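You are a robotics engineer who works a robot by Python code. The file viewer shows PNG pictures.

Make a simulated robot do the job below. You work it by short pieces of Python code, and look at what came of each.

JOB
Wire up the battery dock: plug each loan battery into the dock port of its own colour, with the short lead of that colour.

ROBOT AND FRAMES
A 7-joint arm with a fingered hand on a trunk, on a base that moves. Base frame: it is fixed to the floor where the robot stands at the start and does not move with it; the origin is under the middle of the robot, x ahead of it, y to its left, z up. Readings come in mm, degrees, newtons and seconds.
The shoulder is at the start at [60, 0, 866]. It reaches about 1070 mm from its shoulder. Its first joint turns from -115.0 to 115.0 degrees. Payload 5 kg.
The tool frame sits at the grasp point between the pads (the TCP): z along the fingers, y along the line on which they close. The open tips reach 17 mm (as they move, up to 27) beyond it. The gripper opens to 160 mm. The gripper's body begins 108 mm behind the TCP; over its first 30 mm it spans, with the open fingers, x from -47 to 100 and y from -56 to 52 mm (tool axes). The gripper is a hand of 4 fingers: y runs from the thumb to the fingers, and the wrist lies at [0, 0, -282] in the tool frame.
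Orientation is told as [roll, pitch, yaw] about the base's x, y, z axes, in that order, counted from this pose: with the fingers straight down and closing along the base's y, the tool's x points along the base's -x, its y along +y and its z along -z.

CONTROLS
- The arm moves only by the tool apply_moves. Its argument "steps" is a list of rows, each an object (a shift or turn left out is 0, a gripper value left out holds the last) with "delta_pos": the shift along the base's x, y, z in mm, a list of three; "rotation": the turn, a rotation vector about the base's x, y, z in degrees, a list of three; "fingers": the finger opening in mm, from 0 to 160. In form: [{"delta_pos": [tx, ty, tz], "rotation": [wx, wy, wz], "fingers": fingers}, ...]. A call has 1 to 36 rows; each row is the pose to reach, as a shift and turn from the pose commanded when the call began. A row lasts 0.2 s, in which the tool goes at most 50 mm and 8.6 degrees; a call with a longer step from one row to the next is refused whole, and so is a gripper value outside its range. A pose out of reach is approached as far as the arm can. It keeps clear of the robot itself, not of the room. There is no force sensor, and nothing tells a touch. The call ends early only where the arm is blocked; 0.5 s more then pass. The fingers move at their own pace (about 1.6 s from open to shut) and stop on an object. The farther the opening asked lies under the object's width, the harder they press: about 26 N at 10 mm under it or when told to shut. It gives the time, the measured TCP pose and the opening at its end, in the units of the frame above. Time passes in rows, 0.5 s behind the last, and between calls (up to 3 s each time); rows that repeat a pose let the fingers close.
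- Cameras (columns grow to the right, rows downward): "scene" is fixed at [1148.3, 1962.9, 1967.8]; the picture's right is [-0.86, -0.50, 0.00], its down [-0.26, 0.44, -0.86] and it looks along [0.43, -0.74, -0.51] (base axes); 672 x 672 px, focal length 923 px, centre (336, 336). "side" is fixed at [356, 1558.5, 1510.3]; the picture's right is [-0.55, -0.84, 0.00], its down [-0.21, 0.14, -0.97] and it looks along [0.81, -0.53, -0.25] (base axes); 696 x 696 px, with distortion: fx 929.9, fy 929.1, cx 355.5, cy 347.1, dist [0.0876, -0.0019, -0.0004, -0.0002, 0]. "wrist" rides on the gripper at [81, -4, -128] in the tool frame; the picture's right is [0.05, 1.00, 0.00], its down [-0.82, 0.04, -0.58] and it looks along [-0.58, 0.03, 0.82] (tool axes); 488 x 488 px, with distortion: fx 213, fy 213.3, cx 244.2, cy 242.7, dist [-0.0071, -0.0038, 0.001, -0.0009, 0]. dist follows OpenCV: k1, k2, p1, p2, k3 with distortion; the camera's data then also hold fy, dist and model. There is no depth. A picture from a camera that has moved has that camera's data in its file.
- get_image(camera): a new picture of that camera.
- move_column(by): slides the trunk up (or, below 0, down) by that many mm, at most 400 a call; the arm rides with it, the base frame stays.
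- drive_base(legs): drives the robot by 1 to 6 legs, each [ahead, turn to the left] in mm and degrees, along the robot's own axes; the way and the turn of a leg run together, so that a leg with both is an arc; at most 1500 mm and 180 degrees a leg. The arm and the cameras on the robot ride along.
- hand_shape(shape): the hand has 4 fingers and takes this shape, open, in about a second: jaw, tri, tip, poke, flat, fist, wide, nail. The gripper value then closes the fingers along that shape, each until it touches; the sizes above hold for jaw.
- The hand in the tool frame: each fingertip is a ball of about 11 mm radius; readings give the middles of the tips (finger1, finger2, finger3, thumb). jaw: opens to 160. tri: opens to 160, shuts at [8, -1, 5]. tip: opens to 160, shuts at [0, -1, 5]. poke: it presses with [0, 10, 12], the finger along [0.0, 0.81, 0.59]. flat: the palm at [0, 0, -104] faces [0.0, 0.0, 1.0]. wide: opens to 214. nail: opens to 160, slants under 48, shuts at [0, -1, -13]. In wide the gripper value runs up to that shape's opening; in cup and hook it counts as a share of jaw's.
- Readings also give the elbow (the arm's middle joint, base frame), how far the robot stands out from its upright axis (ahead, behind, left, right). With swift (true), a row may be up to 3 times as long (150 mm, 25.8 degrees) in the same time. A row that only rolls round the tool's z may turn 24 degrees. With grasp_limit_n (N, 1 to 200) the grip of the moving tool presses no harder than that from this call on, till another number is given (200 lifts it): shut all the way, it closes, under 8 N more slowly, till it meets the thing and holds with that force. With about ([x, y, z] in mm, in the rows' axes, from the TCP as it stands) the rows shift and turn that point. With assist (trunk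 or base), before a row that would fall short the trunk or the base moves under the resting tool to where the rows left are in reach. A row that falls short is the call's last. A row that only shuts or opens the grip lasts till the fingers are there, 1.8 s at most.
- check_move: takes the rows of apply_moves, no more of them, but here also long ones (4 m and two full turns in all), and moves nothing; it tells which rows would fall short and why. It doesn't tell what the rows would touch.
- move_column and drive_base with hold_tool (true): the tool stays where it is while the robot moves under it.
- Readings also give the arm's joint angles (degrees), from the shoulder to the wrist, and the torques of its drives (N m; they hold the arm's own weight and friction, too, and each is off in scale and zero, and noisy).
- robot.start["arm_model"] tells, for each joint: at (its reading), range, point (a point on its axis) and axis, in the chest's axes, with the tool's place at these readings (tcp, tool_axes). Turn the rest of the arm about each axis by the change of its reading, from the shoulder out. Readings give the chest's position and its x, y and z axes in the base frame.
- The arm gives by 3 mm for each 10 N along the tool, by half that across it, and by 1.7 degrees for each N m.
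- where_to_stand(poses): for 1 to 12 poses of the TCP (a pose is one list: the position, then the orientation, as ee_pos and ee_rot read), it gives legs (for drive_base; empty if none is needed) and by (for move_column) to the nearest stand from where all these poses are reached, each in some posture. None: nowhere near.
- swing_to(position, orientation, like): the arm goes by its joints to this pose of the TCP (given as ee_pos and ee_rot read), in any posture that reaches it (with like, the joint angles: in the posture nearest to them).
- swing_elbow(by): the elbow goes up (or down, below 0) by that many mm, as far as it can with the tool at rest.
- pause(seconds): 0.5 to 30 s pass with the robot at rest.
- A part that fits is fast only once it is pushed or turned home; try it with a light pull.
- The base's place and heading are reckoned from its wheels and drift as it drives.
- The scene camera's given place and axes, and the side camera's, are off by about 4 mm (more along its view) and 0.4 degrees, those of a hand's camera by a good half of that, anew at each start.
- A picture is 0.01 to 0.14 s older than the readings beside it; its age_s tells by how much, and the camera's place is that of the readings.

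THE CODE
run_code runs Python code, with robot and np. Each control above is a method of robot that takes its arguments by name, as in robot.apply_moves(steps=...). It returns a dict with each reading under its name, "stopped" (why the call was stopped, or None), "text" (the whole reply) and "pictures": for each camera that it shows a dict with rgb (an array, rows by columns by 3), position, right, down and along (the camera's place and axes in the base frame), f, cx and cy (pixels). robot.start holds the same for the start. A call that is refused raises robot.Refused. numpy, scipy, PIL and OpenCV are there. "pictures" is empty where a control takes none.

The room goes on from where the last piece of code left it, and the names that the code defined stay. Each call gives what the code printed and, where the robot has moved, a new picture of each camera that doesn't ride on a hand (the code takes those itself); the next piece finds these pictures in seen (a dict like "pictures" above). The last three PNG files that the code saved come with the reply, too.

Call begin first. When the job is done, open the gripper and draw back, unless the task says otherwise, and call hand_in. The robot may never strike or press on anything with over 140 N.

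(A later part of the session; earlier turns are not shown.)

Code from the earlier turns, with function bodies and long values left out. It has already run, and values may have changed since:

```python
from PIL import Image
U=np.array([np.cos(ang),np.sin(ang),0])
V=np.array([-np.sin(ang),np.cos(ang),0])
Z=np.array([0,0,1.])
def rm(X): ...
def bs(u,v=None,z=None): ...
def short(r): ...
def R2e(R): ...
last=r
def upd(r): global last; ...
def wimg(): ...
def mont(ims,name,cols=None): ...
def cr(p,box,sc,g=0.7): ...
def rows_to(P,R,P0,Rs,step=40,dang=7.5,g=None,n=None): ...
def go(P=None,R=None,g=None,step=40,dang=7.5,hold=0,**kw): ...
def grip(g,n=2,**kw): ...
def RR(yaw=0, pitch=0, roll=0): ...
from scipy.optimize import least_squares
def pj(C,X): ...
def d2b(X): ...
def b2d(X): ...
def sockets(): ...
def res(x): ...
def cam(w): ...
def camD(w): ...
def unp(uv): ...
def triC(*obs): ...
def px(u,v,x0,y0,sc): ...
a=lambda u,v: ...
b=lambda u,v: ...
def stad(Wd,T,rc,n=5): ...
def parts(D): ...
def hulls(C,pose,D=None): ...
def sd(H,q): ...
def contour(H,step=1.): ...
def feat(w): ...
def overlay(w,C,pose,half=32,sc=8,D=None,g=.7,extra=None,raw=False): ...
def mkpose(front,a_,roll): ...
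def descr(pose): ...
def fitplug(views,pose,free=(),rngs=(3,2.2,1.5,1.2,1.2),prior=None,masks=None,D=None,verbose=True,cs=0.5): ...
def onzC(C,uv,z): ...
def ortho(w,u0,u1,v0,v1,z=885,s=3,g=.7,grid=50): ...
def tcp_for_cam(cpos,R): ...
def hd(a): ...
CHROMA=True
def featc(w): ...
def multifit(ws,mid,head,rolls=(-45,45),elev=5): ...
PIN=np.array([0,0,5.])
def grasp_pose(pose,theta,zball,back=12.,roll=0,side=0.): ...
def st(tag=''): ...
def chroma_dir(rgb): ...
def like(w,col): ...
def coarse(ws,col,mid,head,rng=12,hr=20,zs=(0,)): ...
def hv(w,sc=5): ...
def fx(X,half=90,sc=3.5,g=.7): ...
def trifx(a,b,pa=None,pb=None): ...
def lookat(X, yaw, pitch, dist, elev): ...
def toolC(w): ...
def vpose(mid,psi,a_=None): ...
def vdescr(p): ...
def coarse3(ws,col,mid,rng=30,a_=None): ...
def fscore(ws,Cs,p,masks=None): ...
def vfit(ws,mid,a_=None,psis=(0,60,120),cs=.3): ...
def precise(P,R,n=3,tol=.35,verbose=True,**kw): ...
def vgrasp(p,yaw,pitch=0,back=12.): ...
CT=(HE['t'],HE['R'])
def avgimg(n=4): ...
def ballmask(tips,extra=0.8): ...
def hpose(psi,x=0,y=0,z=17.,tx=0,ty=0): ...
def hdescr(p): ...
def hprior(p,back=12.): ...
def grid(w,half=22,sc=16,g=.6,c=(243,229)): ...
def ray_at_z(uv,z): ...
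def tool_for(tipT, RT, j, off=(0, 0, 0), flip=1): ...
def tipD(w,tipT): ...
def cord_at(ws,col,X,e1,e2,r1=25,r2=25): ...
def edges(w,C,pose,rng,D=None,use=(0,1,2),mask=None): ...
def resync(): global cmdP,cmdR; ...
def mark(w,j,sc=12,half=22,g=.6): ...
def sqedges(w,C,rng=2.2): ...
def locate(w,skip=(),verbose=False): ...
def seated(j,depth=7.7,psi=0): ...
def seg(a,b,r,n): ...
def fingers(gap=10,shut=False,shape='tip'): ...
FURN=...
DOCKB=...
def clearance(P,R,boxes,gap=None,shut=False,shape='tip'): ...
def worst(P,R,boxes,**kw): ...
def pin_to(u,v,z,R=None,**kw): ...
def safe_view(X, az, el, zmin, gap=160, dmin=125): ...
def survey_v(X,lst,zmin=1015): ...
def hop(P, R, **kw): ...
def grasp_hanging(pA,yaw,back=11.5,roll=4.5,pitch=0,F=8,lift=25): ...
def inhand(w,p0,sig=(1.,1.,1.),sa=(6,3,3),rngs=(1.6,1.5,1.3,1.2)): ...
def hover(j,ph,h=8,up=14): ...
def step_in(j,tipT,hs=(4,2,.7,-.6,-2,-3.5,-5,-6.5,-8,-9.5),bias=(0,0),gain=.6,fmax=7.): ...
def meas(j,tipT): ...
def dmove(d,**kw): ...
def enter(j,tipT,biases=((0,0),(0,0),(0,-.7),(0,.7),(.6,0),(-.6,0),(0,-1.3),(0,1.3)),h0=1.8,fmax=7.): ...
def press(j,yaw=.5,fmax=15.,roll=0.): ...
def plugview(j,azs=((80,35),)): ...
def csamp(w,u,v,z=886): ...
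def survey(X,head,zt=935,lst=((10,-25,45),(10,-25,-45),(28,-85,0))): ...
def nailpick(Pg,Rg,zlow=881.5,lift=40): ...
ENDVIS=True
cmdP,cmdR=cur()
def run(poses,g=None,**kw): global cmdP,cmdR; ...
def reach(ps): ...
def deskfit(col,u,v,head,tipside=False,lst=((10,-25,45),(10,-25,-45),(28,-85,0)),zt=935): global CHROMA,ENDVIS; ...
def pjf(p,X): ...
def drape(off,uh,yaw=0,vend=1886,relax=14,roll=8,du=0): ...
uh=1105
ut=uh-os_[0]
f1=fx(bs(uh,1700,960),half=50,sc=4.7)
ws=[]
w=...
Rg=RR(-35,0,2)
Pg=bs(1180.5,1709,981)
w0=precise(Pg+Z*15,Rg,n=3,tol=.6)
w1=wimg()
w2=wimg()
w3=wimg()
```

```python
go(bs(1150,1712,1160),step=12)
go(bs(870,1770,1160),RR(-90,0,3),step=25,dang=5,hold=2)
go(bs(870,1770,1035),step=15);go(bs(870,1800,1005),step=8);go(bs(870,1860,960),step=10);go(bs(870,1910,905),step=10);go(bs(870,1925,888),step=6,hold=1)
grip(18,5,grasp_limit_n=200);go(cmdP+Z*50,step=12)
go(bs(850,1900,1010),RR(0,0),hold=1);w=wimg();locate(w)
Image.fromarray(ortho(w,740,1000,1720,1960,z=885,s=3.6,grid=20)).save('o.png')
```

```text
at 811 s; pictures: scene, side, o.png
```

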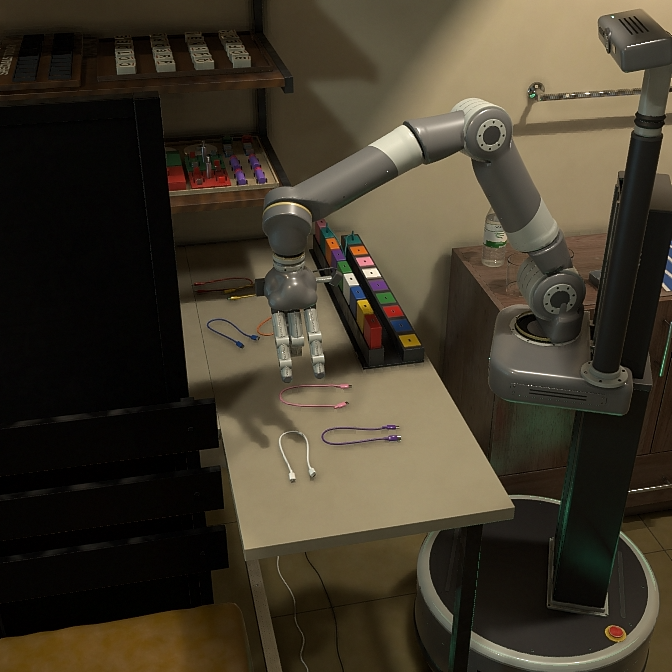

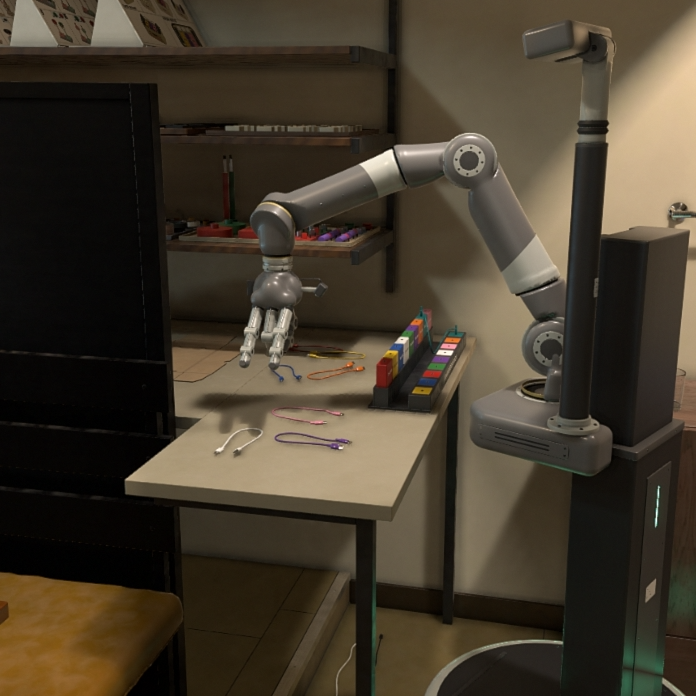

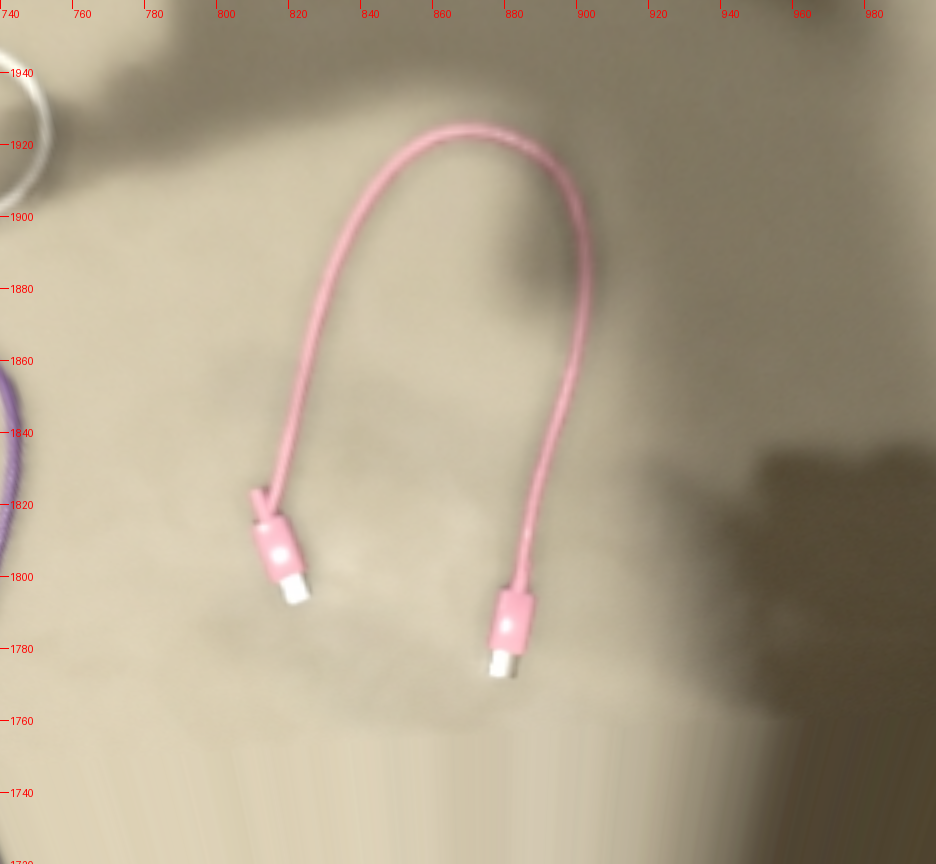

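```python
p=deskfit('pink',882,1787,262,tipside=True,lst=((10,-25,-45),(10,-25,45),(20,-65,0)))
Pg,Rg=grasp_pose(p,-1e-6,893.,back=15.4+9.5,roll=1.5);Pg=Pg+Rg@PIN;print(rm(Pg),R2e(Rg)-[0,0,42.9],worst(Pg,Rg,FURN,gap=20))
assert np.linalg.norm(rm(Pg)[:2]-[885,1805])<5
P=Pg.copy();P[2]=945;go(P,Rg,g=16);grip(16,6,grasp_limit_n=200)
P[2]=900;go(P,step=12,hold=1);w0=wimg();st('above')
P[2]=881.5;go(P,step=5,hold=1);st('down');w1=wimg()
grip(0,4,grasp_limit_n=5);st('shut');w2=wimg()
go(cmdP+Z*45,step=5,hold=3);st('up');w3=wimg()
mont([cr(w,(204,170,284,250),5) for w in (w0,w1,w2,w3)],'m.png',4)
```

```text
coarse 0.95 [ 882. 1787.  886.] 257.0
   40 mid [ 882.19 1787.83  882.93] head(room) -100.9 elev 0.9 roll -17.3 score 1.102
   -40 mid [ 882.21 1787.85  882.96] head(room) -100.9 elev 0.9 roll -17.2 score 1.105
[ 885.49 1804.89  893.  ] [  1.5    0.   -10.88] ('chair', 221.5, [-30, 124, -14])
above err [ 0.6  -0.19  0.5 ] rot [ 0.2   0.11 -0.27] gap 16.9 tips [[0.4, 18.8, -11.9], [0.6, -20.3, -14.6]] idle -15.3 -14.8 tq [0.61, -19.69, 1.62, -6.56, 0.05, -0.03, 0.15]
down err [-0.78  0.68  0.3 ] rot [ 0.2   0.11 -0.27] gap 16.9 tips [[0.4, 18.8, -11.9], [0.6, -20.3, -14.6]] idle -15.3 -14.8 tq [0.53, -19.42, 1.5, -6.26, 0.03, -0.03, 0.16]
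shut err [-0.71  0.75  0.6 ] rot [ 0.2   0.11 -0.27] gap 0.1 tips [[0.0, 7.2, -10.1], [0.1, -11.0, -11.2]] idle -7.2 -7.7 tq [0.62, -19.23, 1.79, -6.39, -0.09, 0.05, 0.12]
up err [-2.    1.13 -0.3 ] rot [ 0.2   0.01 -0.28] gap 0.1 tips [[0.0, 7.2, -10.1], [0.1, -11.0, -11.2]] idle 2.3 2.0 tq [0.58, -18.53, 1.47, -7.14, -0.09, 0.1, 0.14]
at 824 s; pictures: scene, side, fit.png, m.png
```

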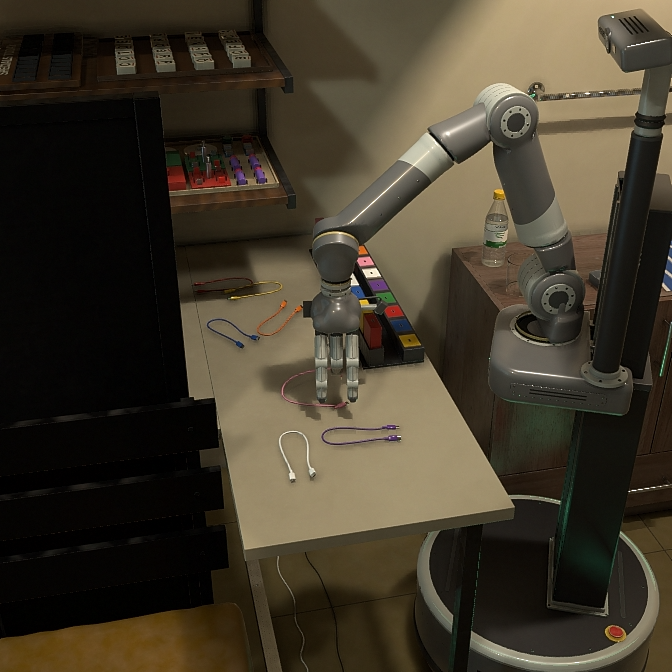

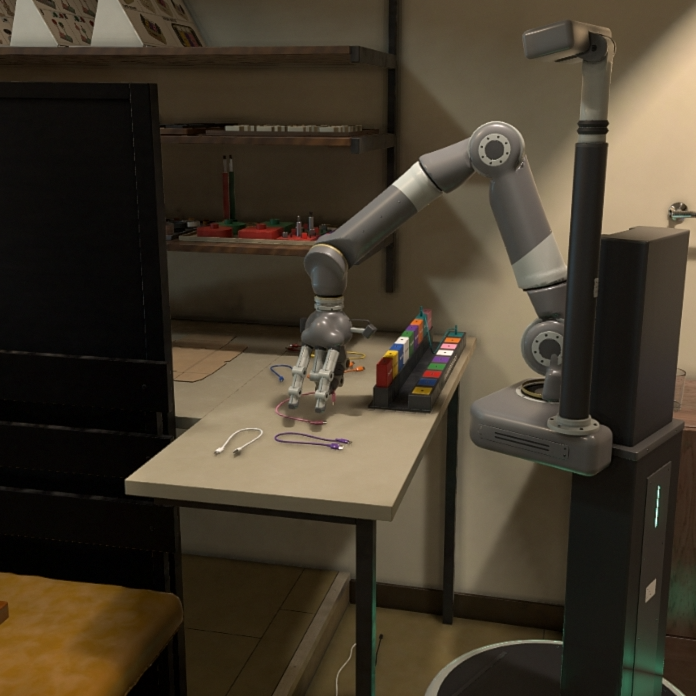

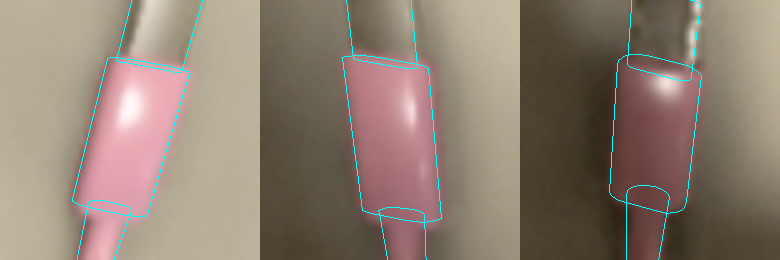

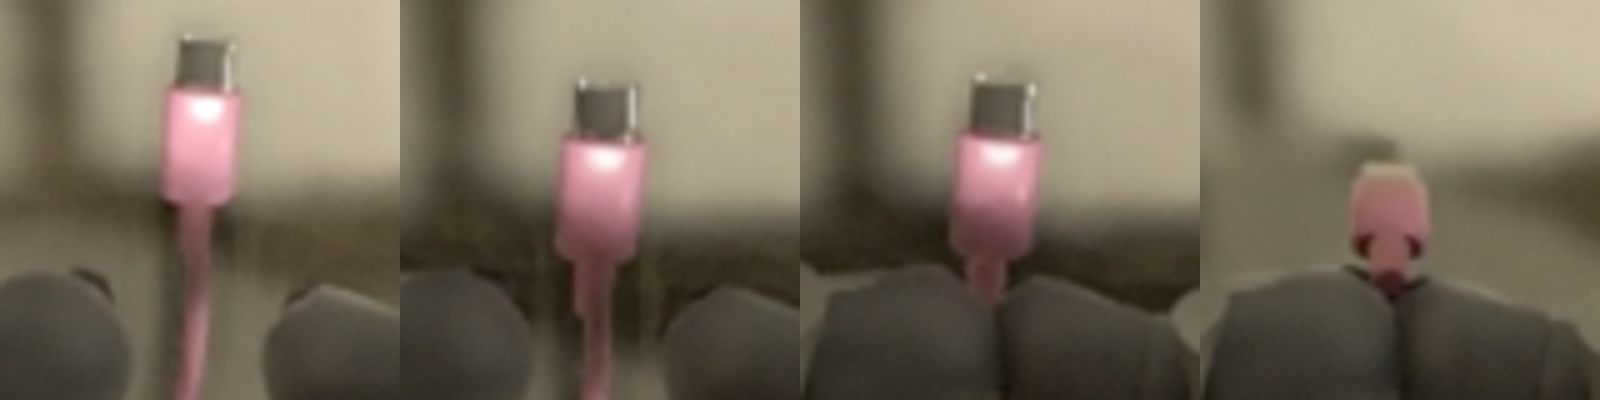

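```python
go(bs(875,1830,1040),step=10);w1=avgimg(3)
go(bs(870,1840,1190),step=14,hold=3);w2=avgimg(3)
go(cmdP,RR(0.5,0,1.5),dang=3,hold=3);w3=avgimg(3)
go(cmdP,RR(-25,0,1.5),dang=3,hold=3);w4=avgimg(3)
go(cmdP,RR(0.5,0,1.5),dang=3,hold=3);w5=avgimg(3)
mont([grid(w,16,11,c=(243,215)) for w in (w1,w2,w3,w4,w5)],'m.png',5);st()
```

```text
err [0.15 1.9  0.9 ] rot [0.3 0.2 0.1] gap 0.1 tips [[0.0, 7.2, -10.1], [0.1, -11.0, -11.2]] idle 2.3 2.0 tq [0.49, -18.51, 1.2, -8.4, 0.0, 0.1, 0.18]
at 839 s; pictures: scene, side, m.png
```

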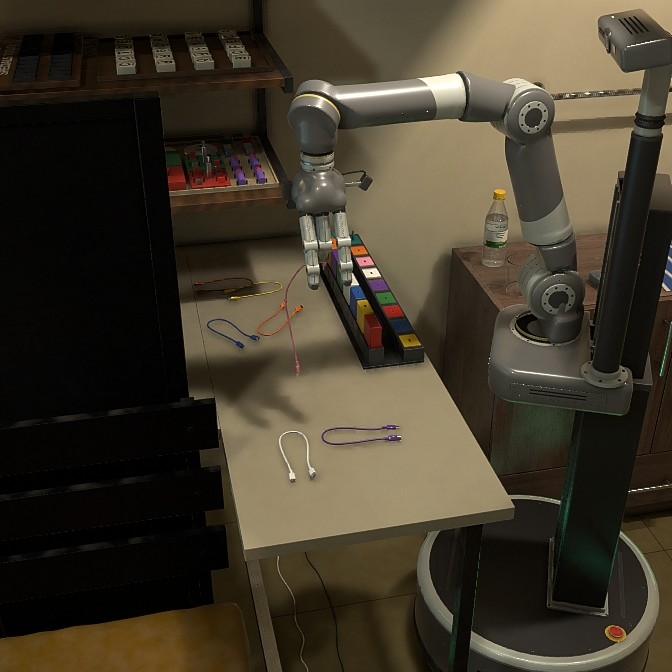

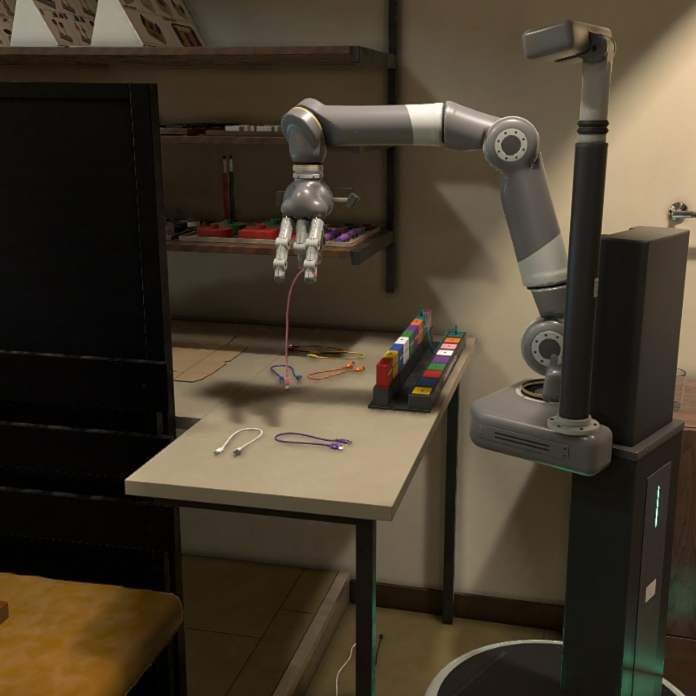

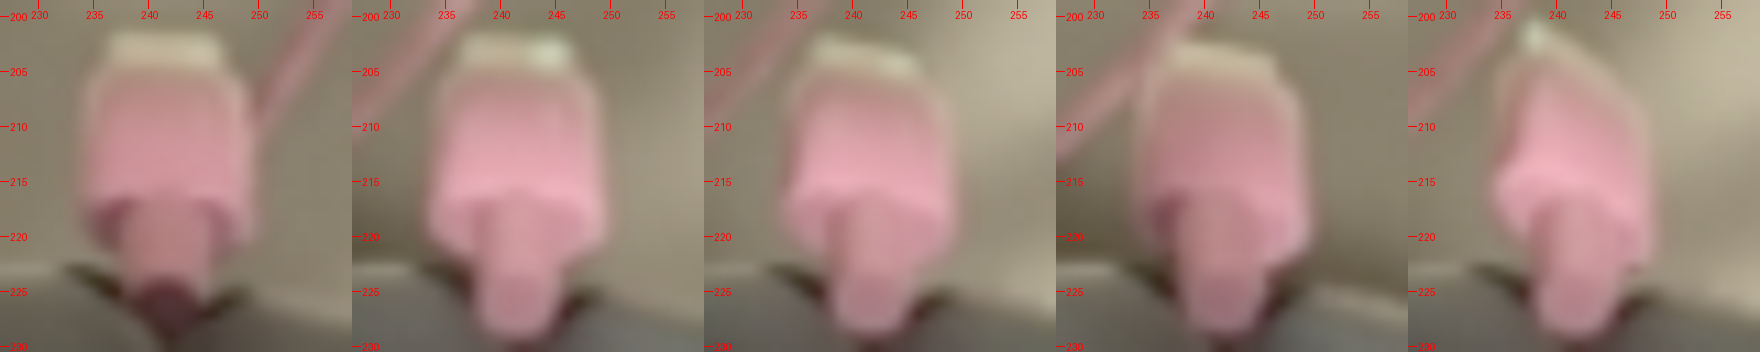

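```python
Rh=RR(0.5,0,7)
S10=rm(d2b(sockets()[10]));print(S10)
go(bs(S10[0],S10[1]+60,1190),Rh,step=25);go(bs(S10[0],S10[1]+45,1120),step=14);go(bs(S10[0],S10[1]+45,987),step=14,hold=2)
w1=precise(bs(S10[0],S10[1]+45,987),Rh,n=2,verbose=True)
ims=[grid(w1,16,11,c=(243,215))]
for dv in (-16,-5):
    go(cmdP+V*dv,step=3,hold=2);w=wimg();ims.append(grid(w,16,11,c=(243,215)))
go(cmdP+U*3,step=2);go(cmdP-U*3,step=2,hold=1);w=wimg();ims.append(grid(w,16,11,c=(243,215)))
go(cmdP+V*5,step=1.2);go(cmdP+V*12,step=3,hold=3);w=avgimg(3);ims.append(grid(w,16,11,c=(243,215)))
mont(ims,'m.png',5);st()
```

```text
[1038.53 1705.99  980.69]
 prec (3, 52) [-0.5  -0.57 -1.41] [-0.12  0.3  -0.28]
 prec (3, 51) [ 0.2   0.19 -0.32] [ 0.3  -0.3   0.23]
 err [-0.42  1.28  0.91] rot [ 0.    0.29 -0.04] gap 0.1 tips [[0.0, 7.2, -10.1], [-0.1, -12.0, -12.4]] idle -0.4 1.1 tq [0.69, -16.95, 0.89, -7.55, 0.17, 0.33, 0.11]
at 856 s; pictures: scene, side, m.png
```

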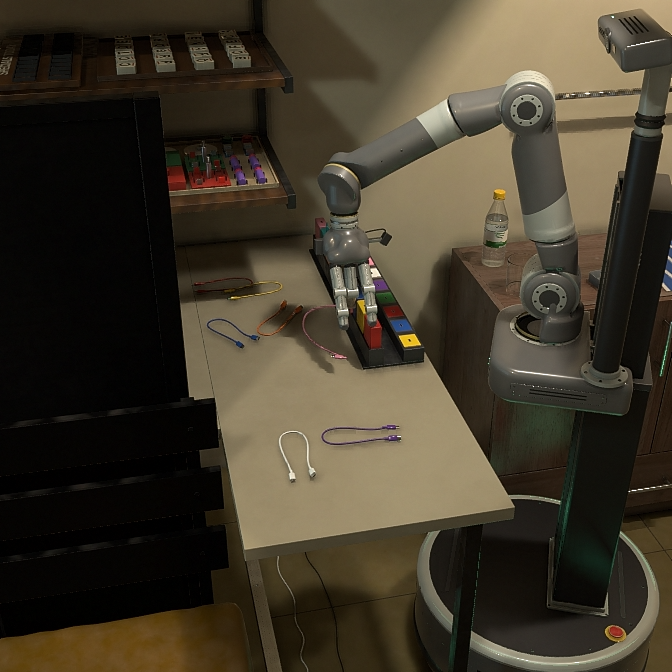

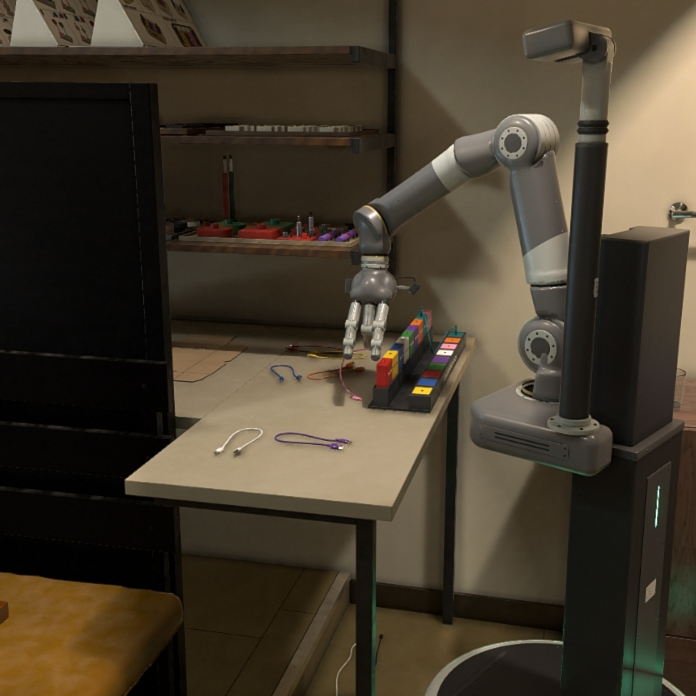

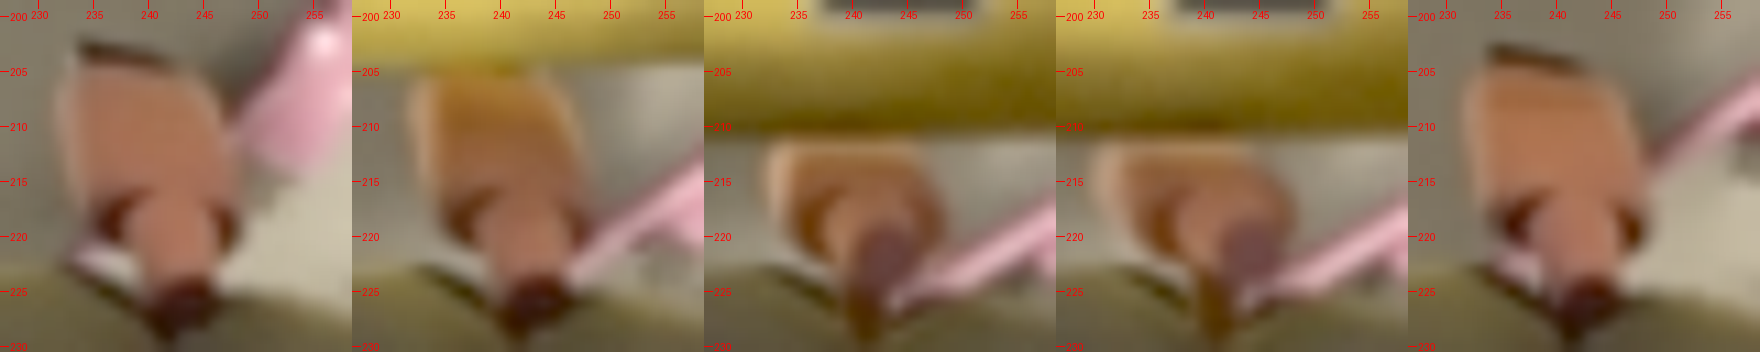

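```python
go(cmdP+Z*10,step=4,hold=1);ims=[grid(wimg(),16,11,c=(243,212))]
for dv in (-13,-5):
    go(cmdP+V*dv,step=2.5,hold=2);w=wimg();ims.append(grid(w,16,11,c=(243,212)))
go(cmdP+V*7,step=1.2);go(cmdP+V*12,step=3,hold=3);w=avgimg(3);ims.append(grid(w,16,11,c=(243,212)))
go(hold=10);w=avgimg(3);ims.append(grid(w,16,11,c=(243,212)))
mont(ims,'m.png',5);st()
```

```text
err [0.03 1.64 1.01] rot [-0.1   0.19 -0.05] gap 0.1 tips [[-0.8, 6.2, -9.5], [-0.1, -12.0, -12.4]] idle 2.0 2.5 tq [0.74, -16.62, 0.88, -7.79, 0.15, 0.32, 0.12]
at 866 s; pictures: scene, side, m.png
```

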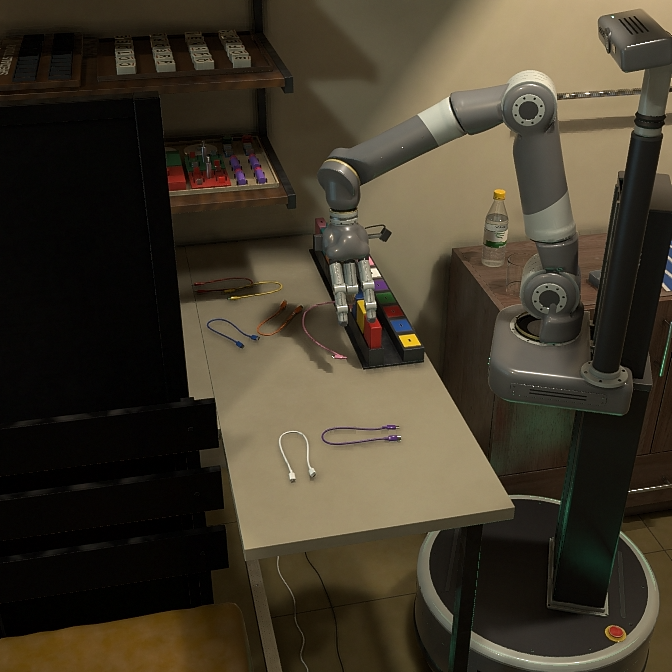

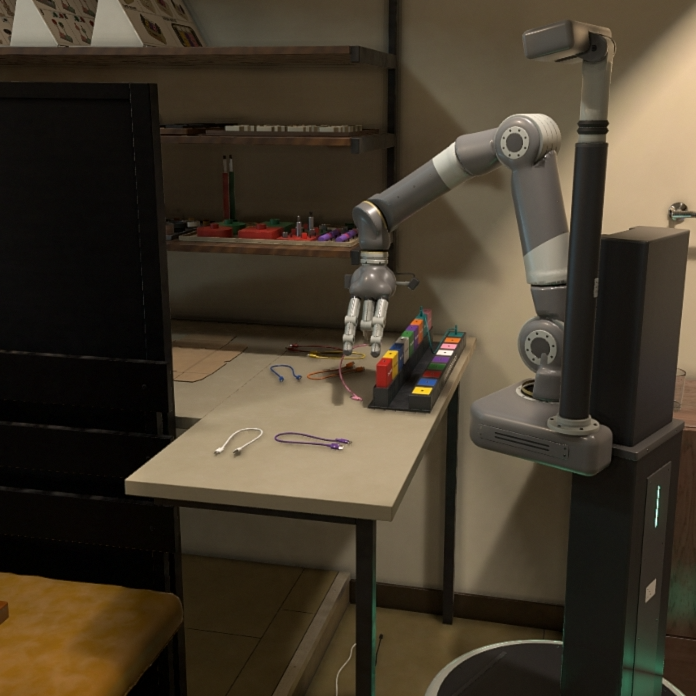

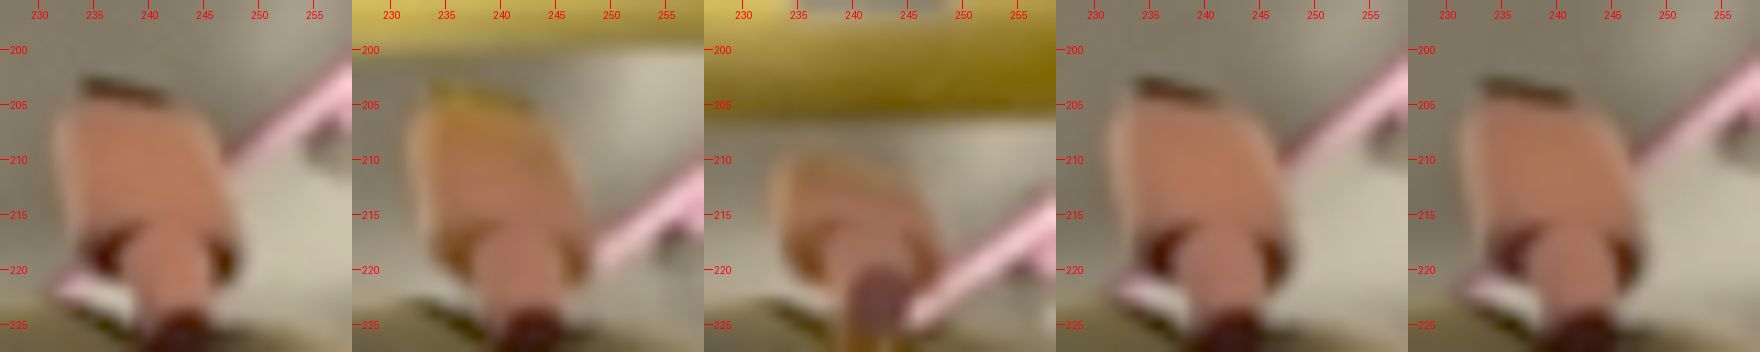

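```python
def hangpose(w,x,y,z,psi):
    # joint at tool (x,y,z); axis = world down ; psi about it from tool y ; returned in tool axes
    R=toolC(w)[1];a_=R.T@(-Z);wv=R.T@hd(psi);return np.array([x,y,z])+a_*15.4,np.stack([a_,wv,np.cross(a_,wv)],1)
def hangfit(w,x0=(9.5,-1,-3,0),sz=1.5,rowmax=221,verbose=True):
    global ENDVIS,CHROMA
    ENDVIS=True;CHROMA=False;x=np.array(x0,float);mk_=lambda q:q[:,1]>rowmax
    for rng in (3,2.2,1.6,1.3,1.2):
        e=edges(w,CT,hangpose(w,*x),rng,mask=mk_)
        def f(x):
            Hs=hulls(CT,hangpose(w,*x));r=np.concatenate([sd(Hs[k],e[e[:,0]==k,1:3])*e[e[:,0]==k,3]*(.3 if k==2 else 1)/.4 for k in range(3) if (e[:,0]==k).any()])
            return np.r_[np.sign(r)*np.sqrt(np.log1p(r*r)),(x[2]-x0[2])/sz*3,(x[3]-x0[3])/20]
        def jac(x):
            f0=f(x);return np.stack([(f(x+np.eye(4)[i]*.02)-f0)/.02 for i in range(4)],1)
        x=least_squares(f,x,jac=jac,x_scale=[1,1,1,8],max_nfev=10).x
    p=hangpose(w,*x);tip=p[0]+7.7*p[1][:,0]
    if verbose:print('hang',x,'tip',tip,'px',pj(CT,tip))
    return p,tip,x
print(ray_at_z((241.2,219),-3),ray_at_z((237.7,204.3),20))
locate(w);ph,tipT,xh=hangfit(w,(9.5,-1,-3,-15))
mont([overlay(w,CT,ph,half=18,sc=14),overlay(w,CT,ph,half=18,sc=14,raw=True)],'m.png')
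```

```text
[12.12 -1.89 -3.  ] [12.   -4.77 20.  ]
hang [10.29 -1.55 -2.99 -9.07] tip [10.19 -4.49 19.92] px [237.98 206.53]
at 866 s; pictures: m.png
```

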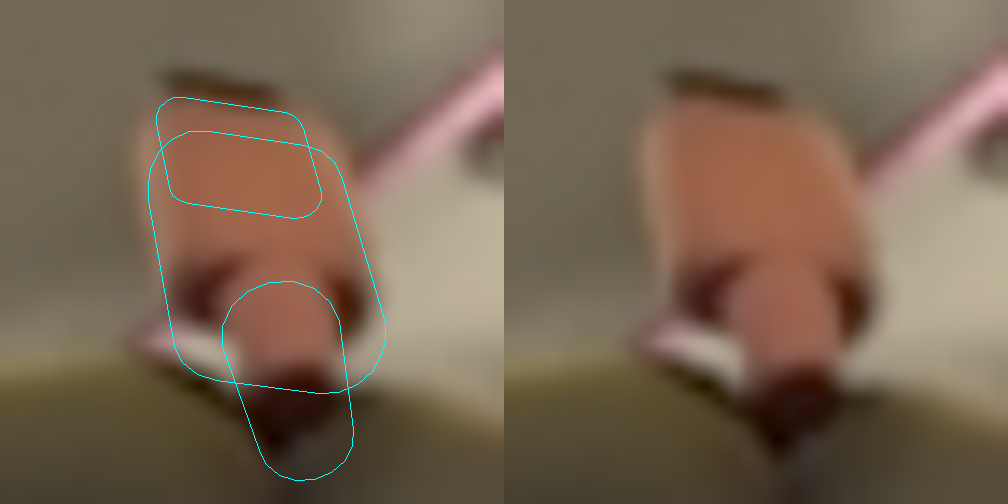

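```python
ims=[]
for z0 in (-3,1):
    j0=ray_at_z((241.0,218.3),z0)
    ph,tipT,xh=hangfit(w,(*j0,-15),sz=3);ims.append(overlay(w,CT,ph,half=18,sc=14))
mont(ims+[overlay(w,CT,ph,half=18,sc=14,raw=True)],'m.png')
```

```text
hang [11.96 -2.24 -2.87 -9.33] tip [11.86 -5.18 20.04] px [237.16 204.41]
hang [10.3  -2.26  0.69 -9.83] tip [10.21 -5.19 23.6 ] px [237.18 204.41]
at 866 s; pictures: m.png
```

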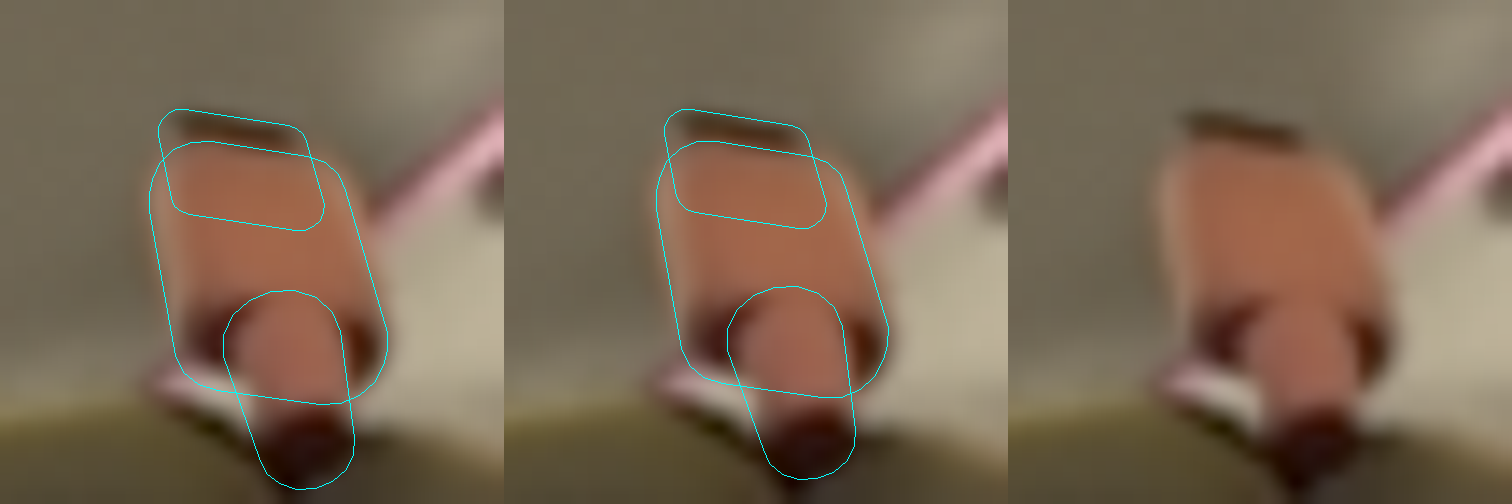

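```python
Rh=RR(0.5,0,3)
go(bs(1039,1760,1130),Rh,step=12);go(bs(1060,1730,1275),step=16)
go(bs(1365,1698,1275),step=20,hold=4)
go(bs(1365,1695,1200),step=12,hold=1);f1=fx(bs(1365,1700,1000),half=50,sc=4.5)
go(bs(1367,1662,1120),step=12);go(bs(1369,1645,1030),step=12);go(bs(1369,1640,965),step=10,hold=3)
w=avgimg(3);locate(w);short(last)
mont(f1+fx(bs(1365,1700,1000),half=50,sc=4.5),'f.png')
mont([grid(w,22,14,c=(243,205)),cr(w,(144,120,344,320),3.08)],'m.png')
```

```text
STOP None err [-94.92   8.56   0.3 ] 0.9910036832545279 [63.8, 36.1, 85.6, 57.7, -98.3, 149.7, -172.8]
Traceback (most recent call last):
  File "code126", line 3, in <module>
    go(bs(1365,1698,1275),step=20,hold=4)
    ~~^^^^^^^^^^^^^^^^^^^^^^^^^^^^^^^^^^^
  File "code6", line 34, in go
    return run(ps+[ps[-1]]*hold,g,**kw)
  File "code104", line 11, in run
    cmdP,cmdR=P,R;raise RuntimeError('fell short')
                  ^^^^^^^^^^^^^^^^^^^^^^^^^^^^^^^^
RuntimeError: fell short
at 875 s; pictures: scene, side
```

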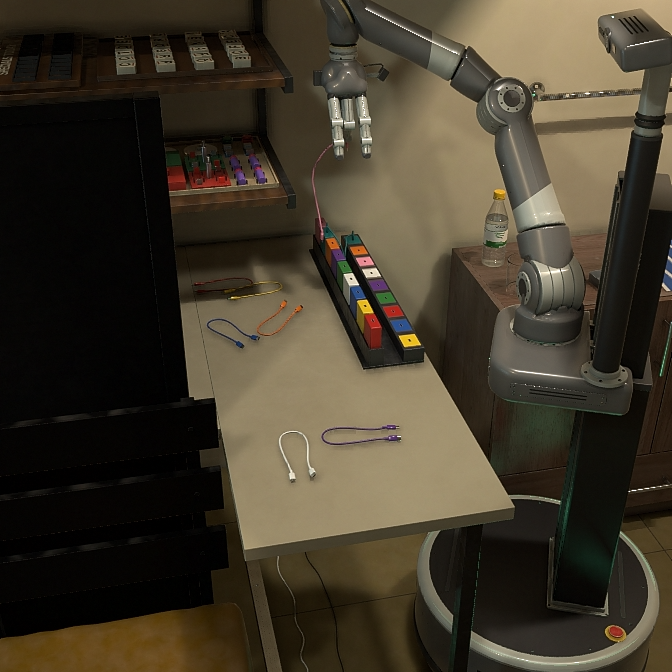

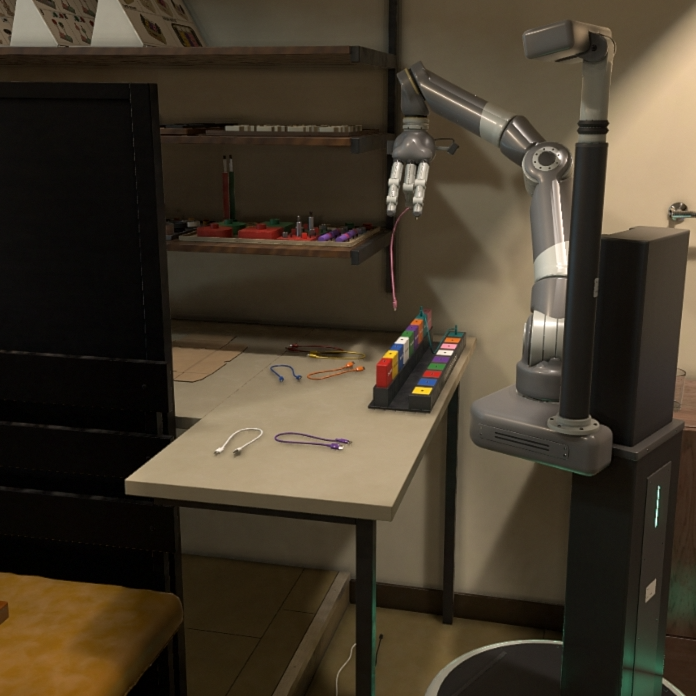

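```python
resync();print(rm(cmdP))
go(bs(1262,1706,1195),Rh,step=14);short(last)
upd(robot.swing_elbow(by=150));resync();short(last)
ps=rows_to(bs(1365,1698,1195),Rh,cmdP,cmdR,step=15);print(reach(ps))
```

```text
[1269.54 1706.62 1275.63]
{'stopped': None, 'clock': 878.5, 'ee_pos': [2107.8, 237.2, 1193.4], 'ee_rot': [2.7, -0.1, 43.6], 'finger_gap': 0.1, 'joint angles': [72.8, 42.9, 95.9, 75.8, -90.2, 132.4, -151.9], 'robot x, y, heading': [1536.9, 239.5, 18.1], 'elbow': [1779.4, 64.1, 1351.5], 'chest position': [1539.4, 239.6, 1064.2]}
{'stopped': None, 'clock': 880.7, 'ee_pos': [2107.6, 237.3, 1193.8], 'ee_rot': [2.8, -0.1, 43.6], 'finger_gap': 0.1, 'joint angles': [54.2, 17.2, 43.8, 75.7, -47.2, 114.2, -165.3], 'robot x, y, heading': [1536.9, 239.5, 18.1], 'elbow': [1722.5, 197.7, 1424.7], 'chest position': [1539.2, 239.8, 1063.9]}
(True, 'every row is in reach\nfingertips at the last pose, as now bent (base frame): [[2083.0, 208.0, 1198.0], [2170.0, 160.0, 1205.0], [2127.0, 249.0, 1198.0], [2182.0, 147.0, 1207.0]]')
at 881 s; pictures: scene, side
```

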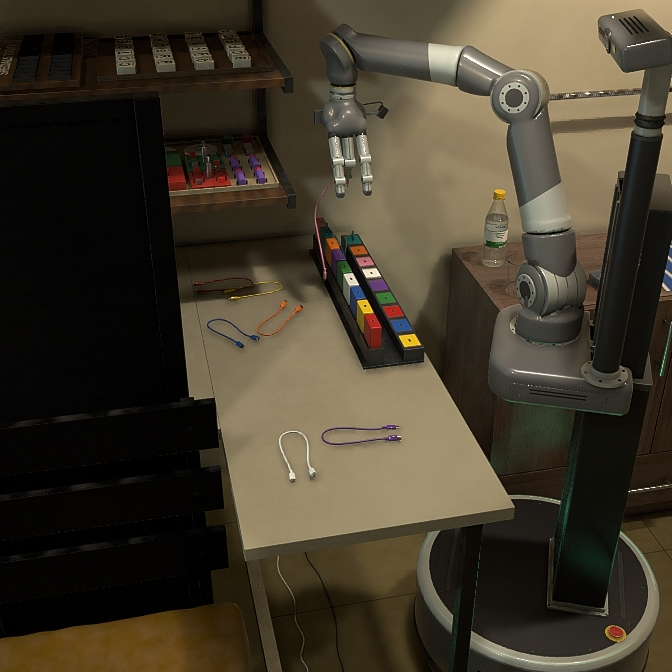

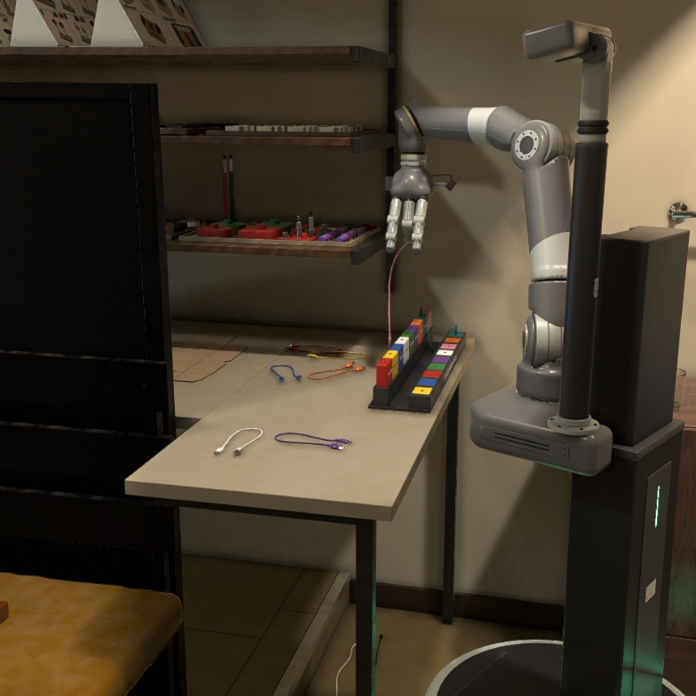

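```python
go(bs(1365,1698,1185),Rh,step=15,hold=2);short(last)
f1=fx(bs(1365,1700,1000),half=50,sc=4.5)
go(bs(1367,1662,1120),step=12);go(bs(1369,1645,1030),step=12);go(bs(1369,1640,965),step=10,hold=3)
w=avgimg(3);locate(w);short(last)
mont(f1+fx(bs(1365,1700,1000),half=50,sc=4.5),'f.png')
mont([grid(w,22,14,c=(243,205)),cr(w,(144,120,344,320),3.08)],'m.png')
```

```text
{'stopped': None, 'clock': 883.5, 'ee_pos': [2171.7, 155.6, 1184.5], 'ee_rot': [2.9, -0.2, 43.6], 'finger_gap': 0.1, 'joint angles': [58.0, 35.0, 55.9, 57.7, -71.1, 126.4, -172.7], 'robot x, y, heading': [1536.9, 239.5, 18.1], 'elbow': [1801.5, 128.1, 1366.6], 'chest position': [1538.4, 238.4, 1062.4]}
{'stopped': None, 'clock': 890.3, 'ee_pos': [2135.4, 113.2, 964.8], 'ee_rot': [2.9, -0.2, 43.6], 'finger_gap': 0.1, 'joint angles': [76.2, 40.6, 62.6, 92.1, -60.1, 86.0, -147.8], 'robot x, y, heading': [1536.9, 239.5, 18.1], 'elbow': [1762.3, 48.7, 1344.1], 'chest position': [1538.9, 238.8, 1064.0]}
at 890 s; pictures: scene, side, f.png, m.png
```

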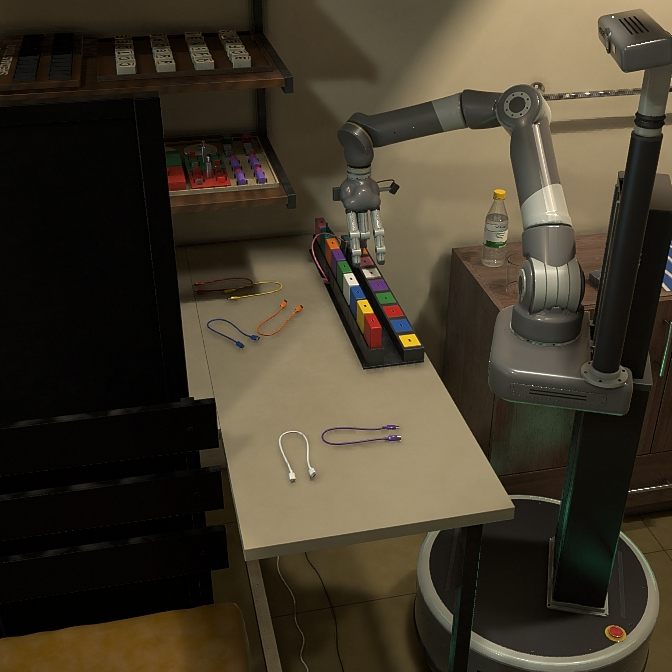

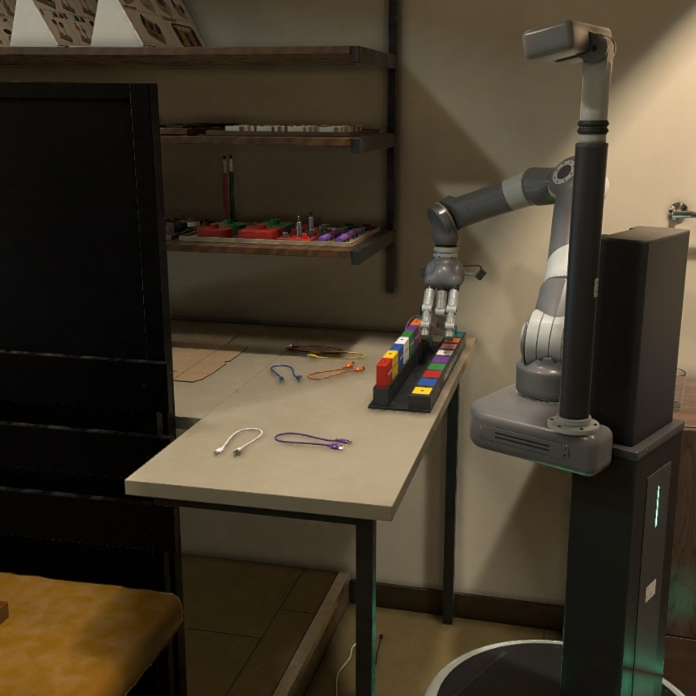

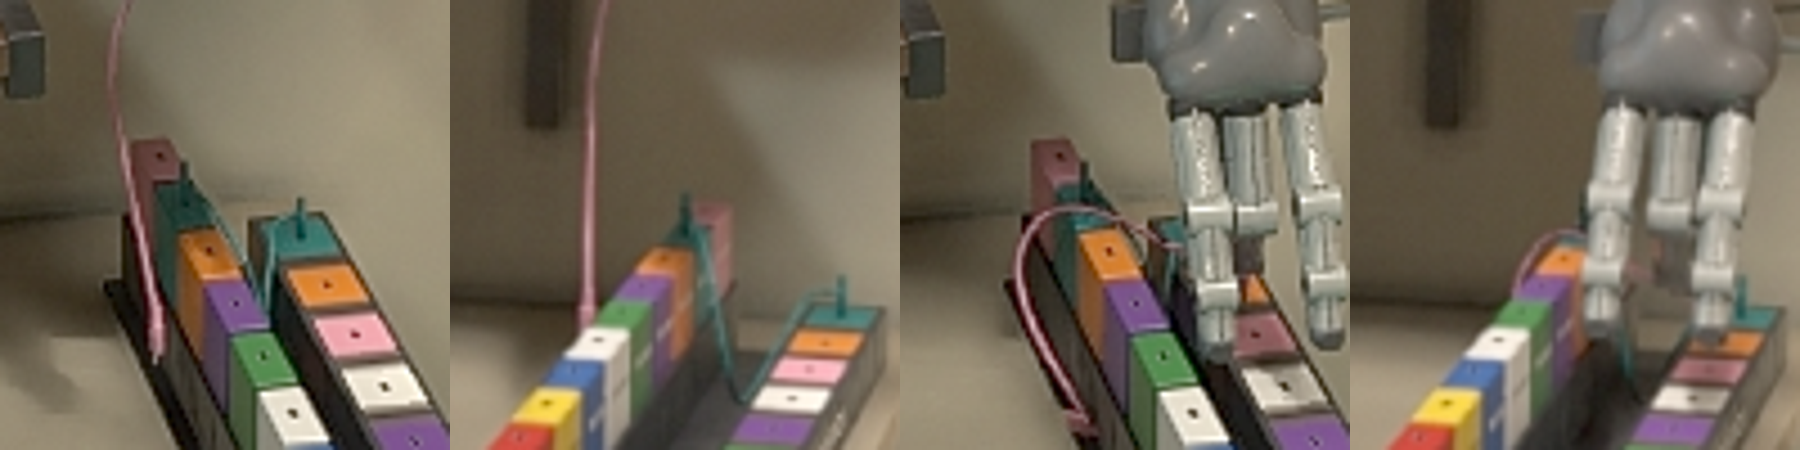

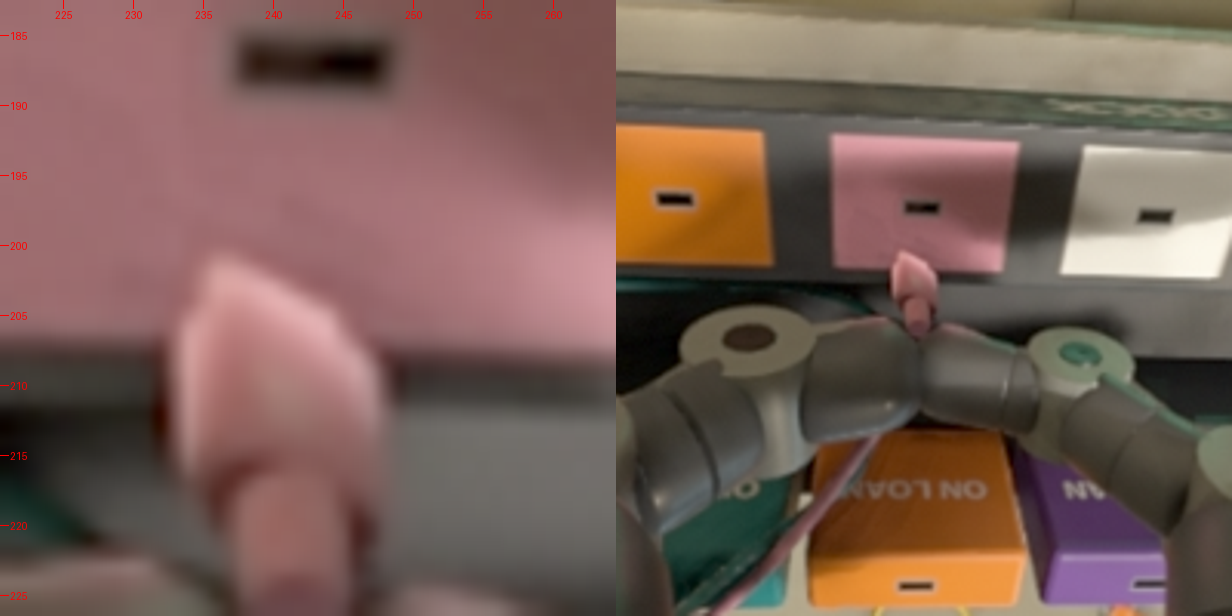

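```python
def servo(j,tipT,tgt,tol=.35,n=6):
    for it in range(n):
        w,t_=meas(j,tipT);e=np.array(tgt)-t_
        if np.abs(e[:2]).max()<tol and abs(e[2])<.7:break
        dmove(e*(.6 if np.linalg.norm(e)<3 else .95))
    return w,t_
def rayD(w,tipT):
    d=tipD(w,tipT)-b2d(cam(w)[0]);return d/-d[2]
j=6
j0=ray_at_z((241.0,218.3),-1);ph,tipT,xh=hangfit(w,(*j0,-33),sz=1.5)
ims=[overlay(w,CT,ph,half=22,sc=7)]
d=rayD(w,tipT);print(d)
w,t_=servo(j,tipT,-d*4.5);print(t_);ims.append(mark(w,j,sc=7,g=.6))
for h in (2.5,.5,-1.5):
    w,t_=servo(j,tipT,-d*h,n=2,tol=.2);print(h,t_);ims.append(mark(w,j,sc=7,g=.6))
for k in range(3):
    dmove([0,0,-1.5]);w,t_=meas(j,tipT);print(t_);ims.append(mark(w,j,sc=7,g=.6))
mont(ims,'m.png',4)
```

```text
hang [ 11.33  -2.21  -0.99 -23.26] tip [11.41 -3.36 22.08] px [239.56 203.93]
[-0.05  0.47 -1.  ]
[-0.13 -2.27  4.5 ]
2.5 [ 0.41 -1.3   3.17]
0.5 [-0.44 -0.96  2.13]
-1.5 [0.35 0.79 0.82]
[0.71 1.73 0.19]
[ 0.75  1.09 -0.07]
[ 1.1   1.35 -0.35]
at 901 s; pictures: scene, side, m.png
```

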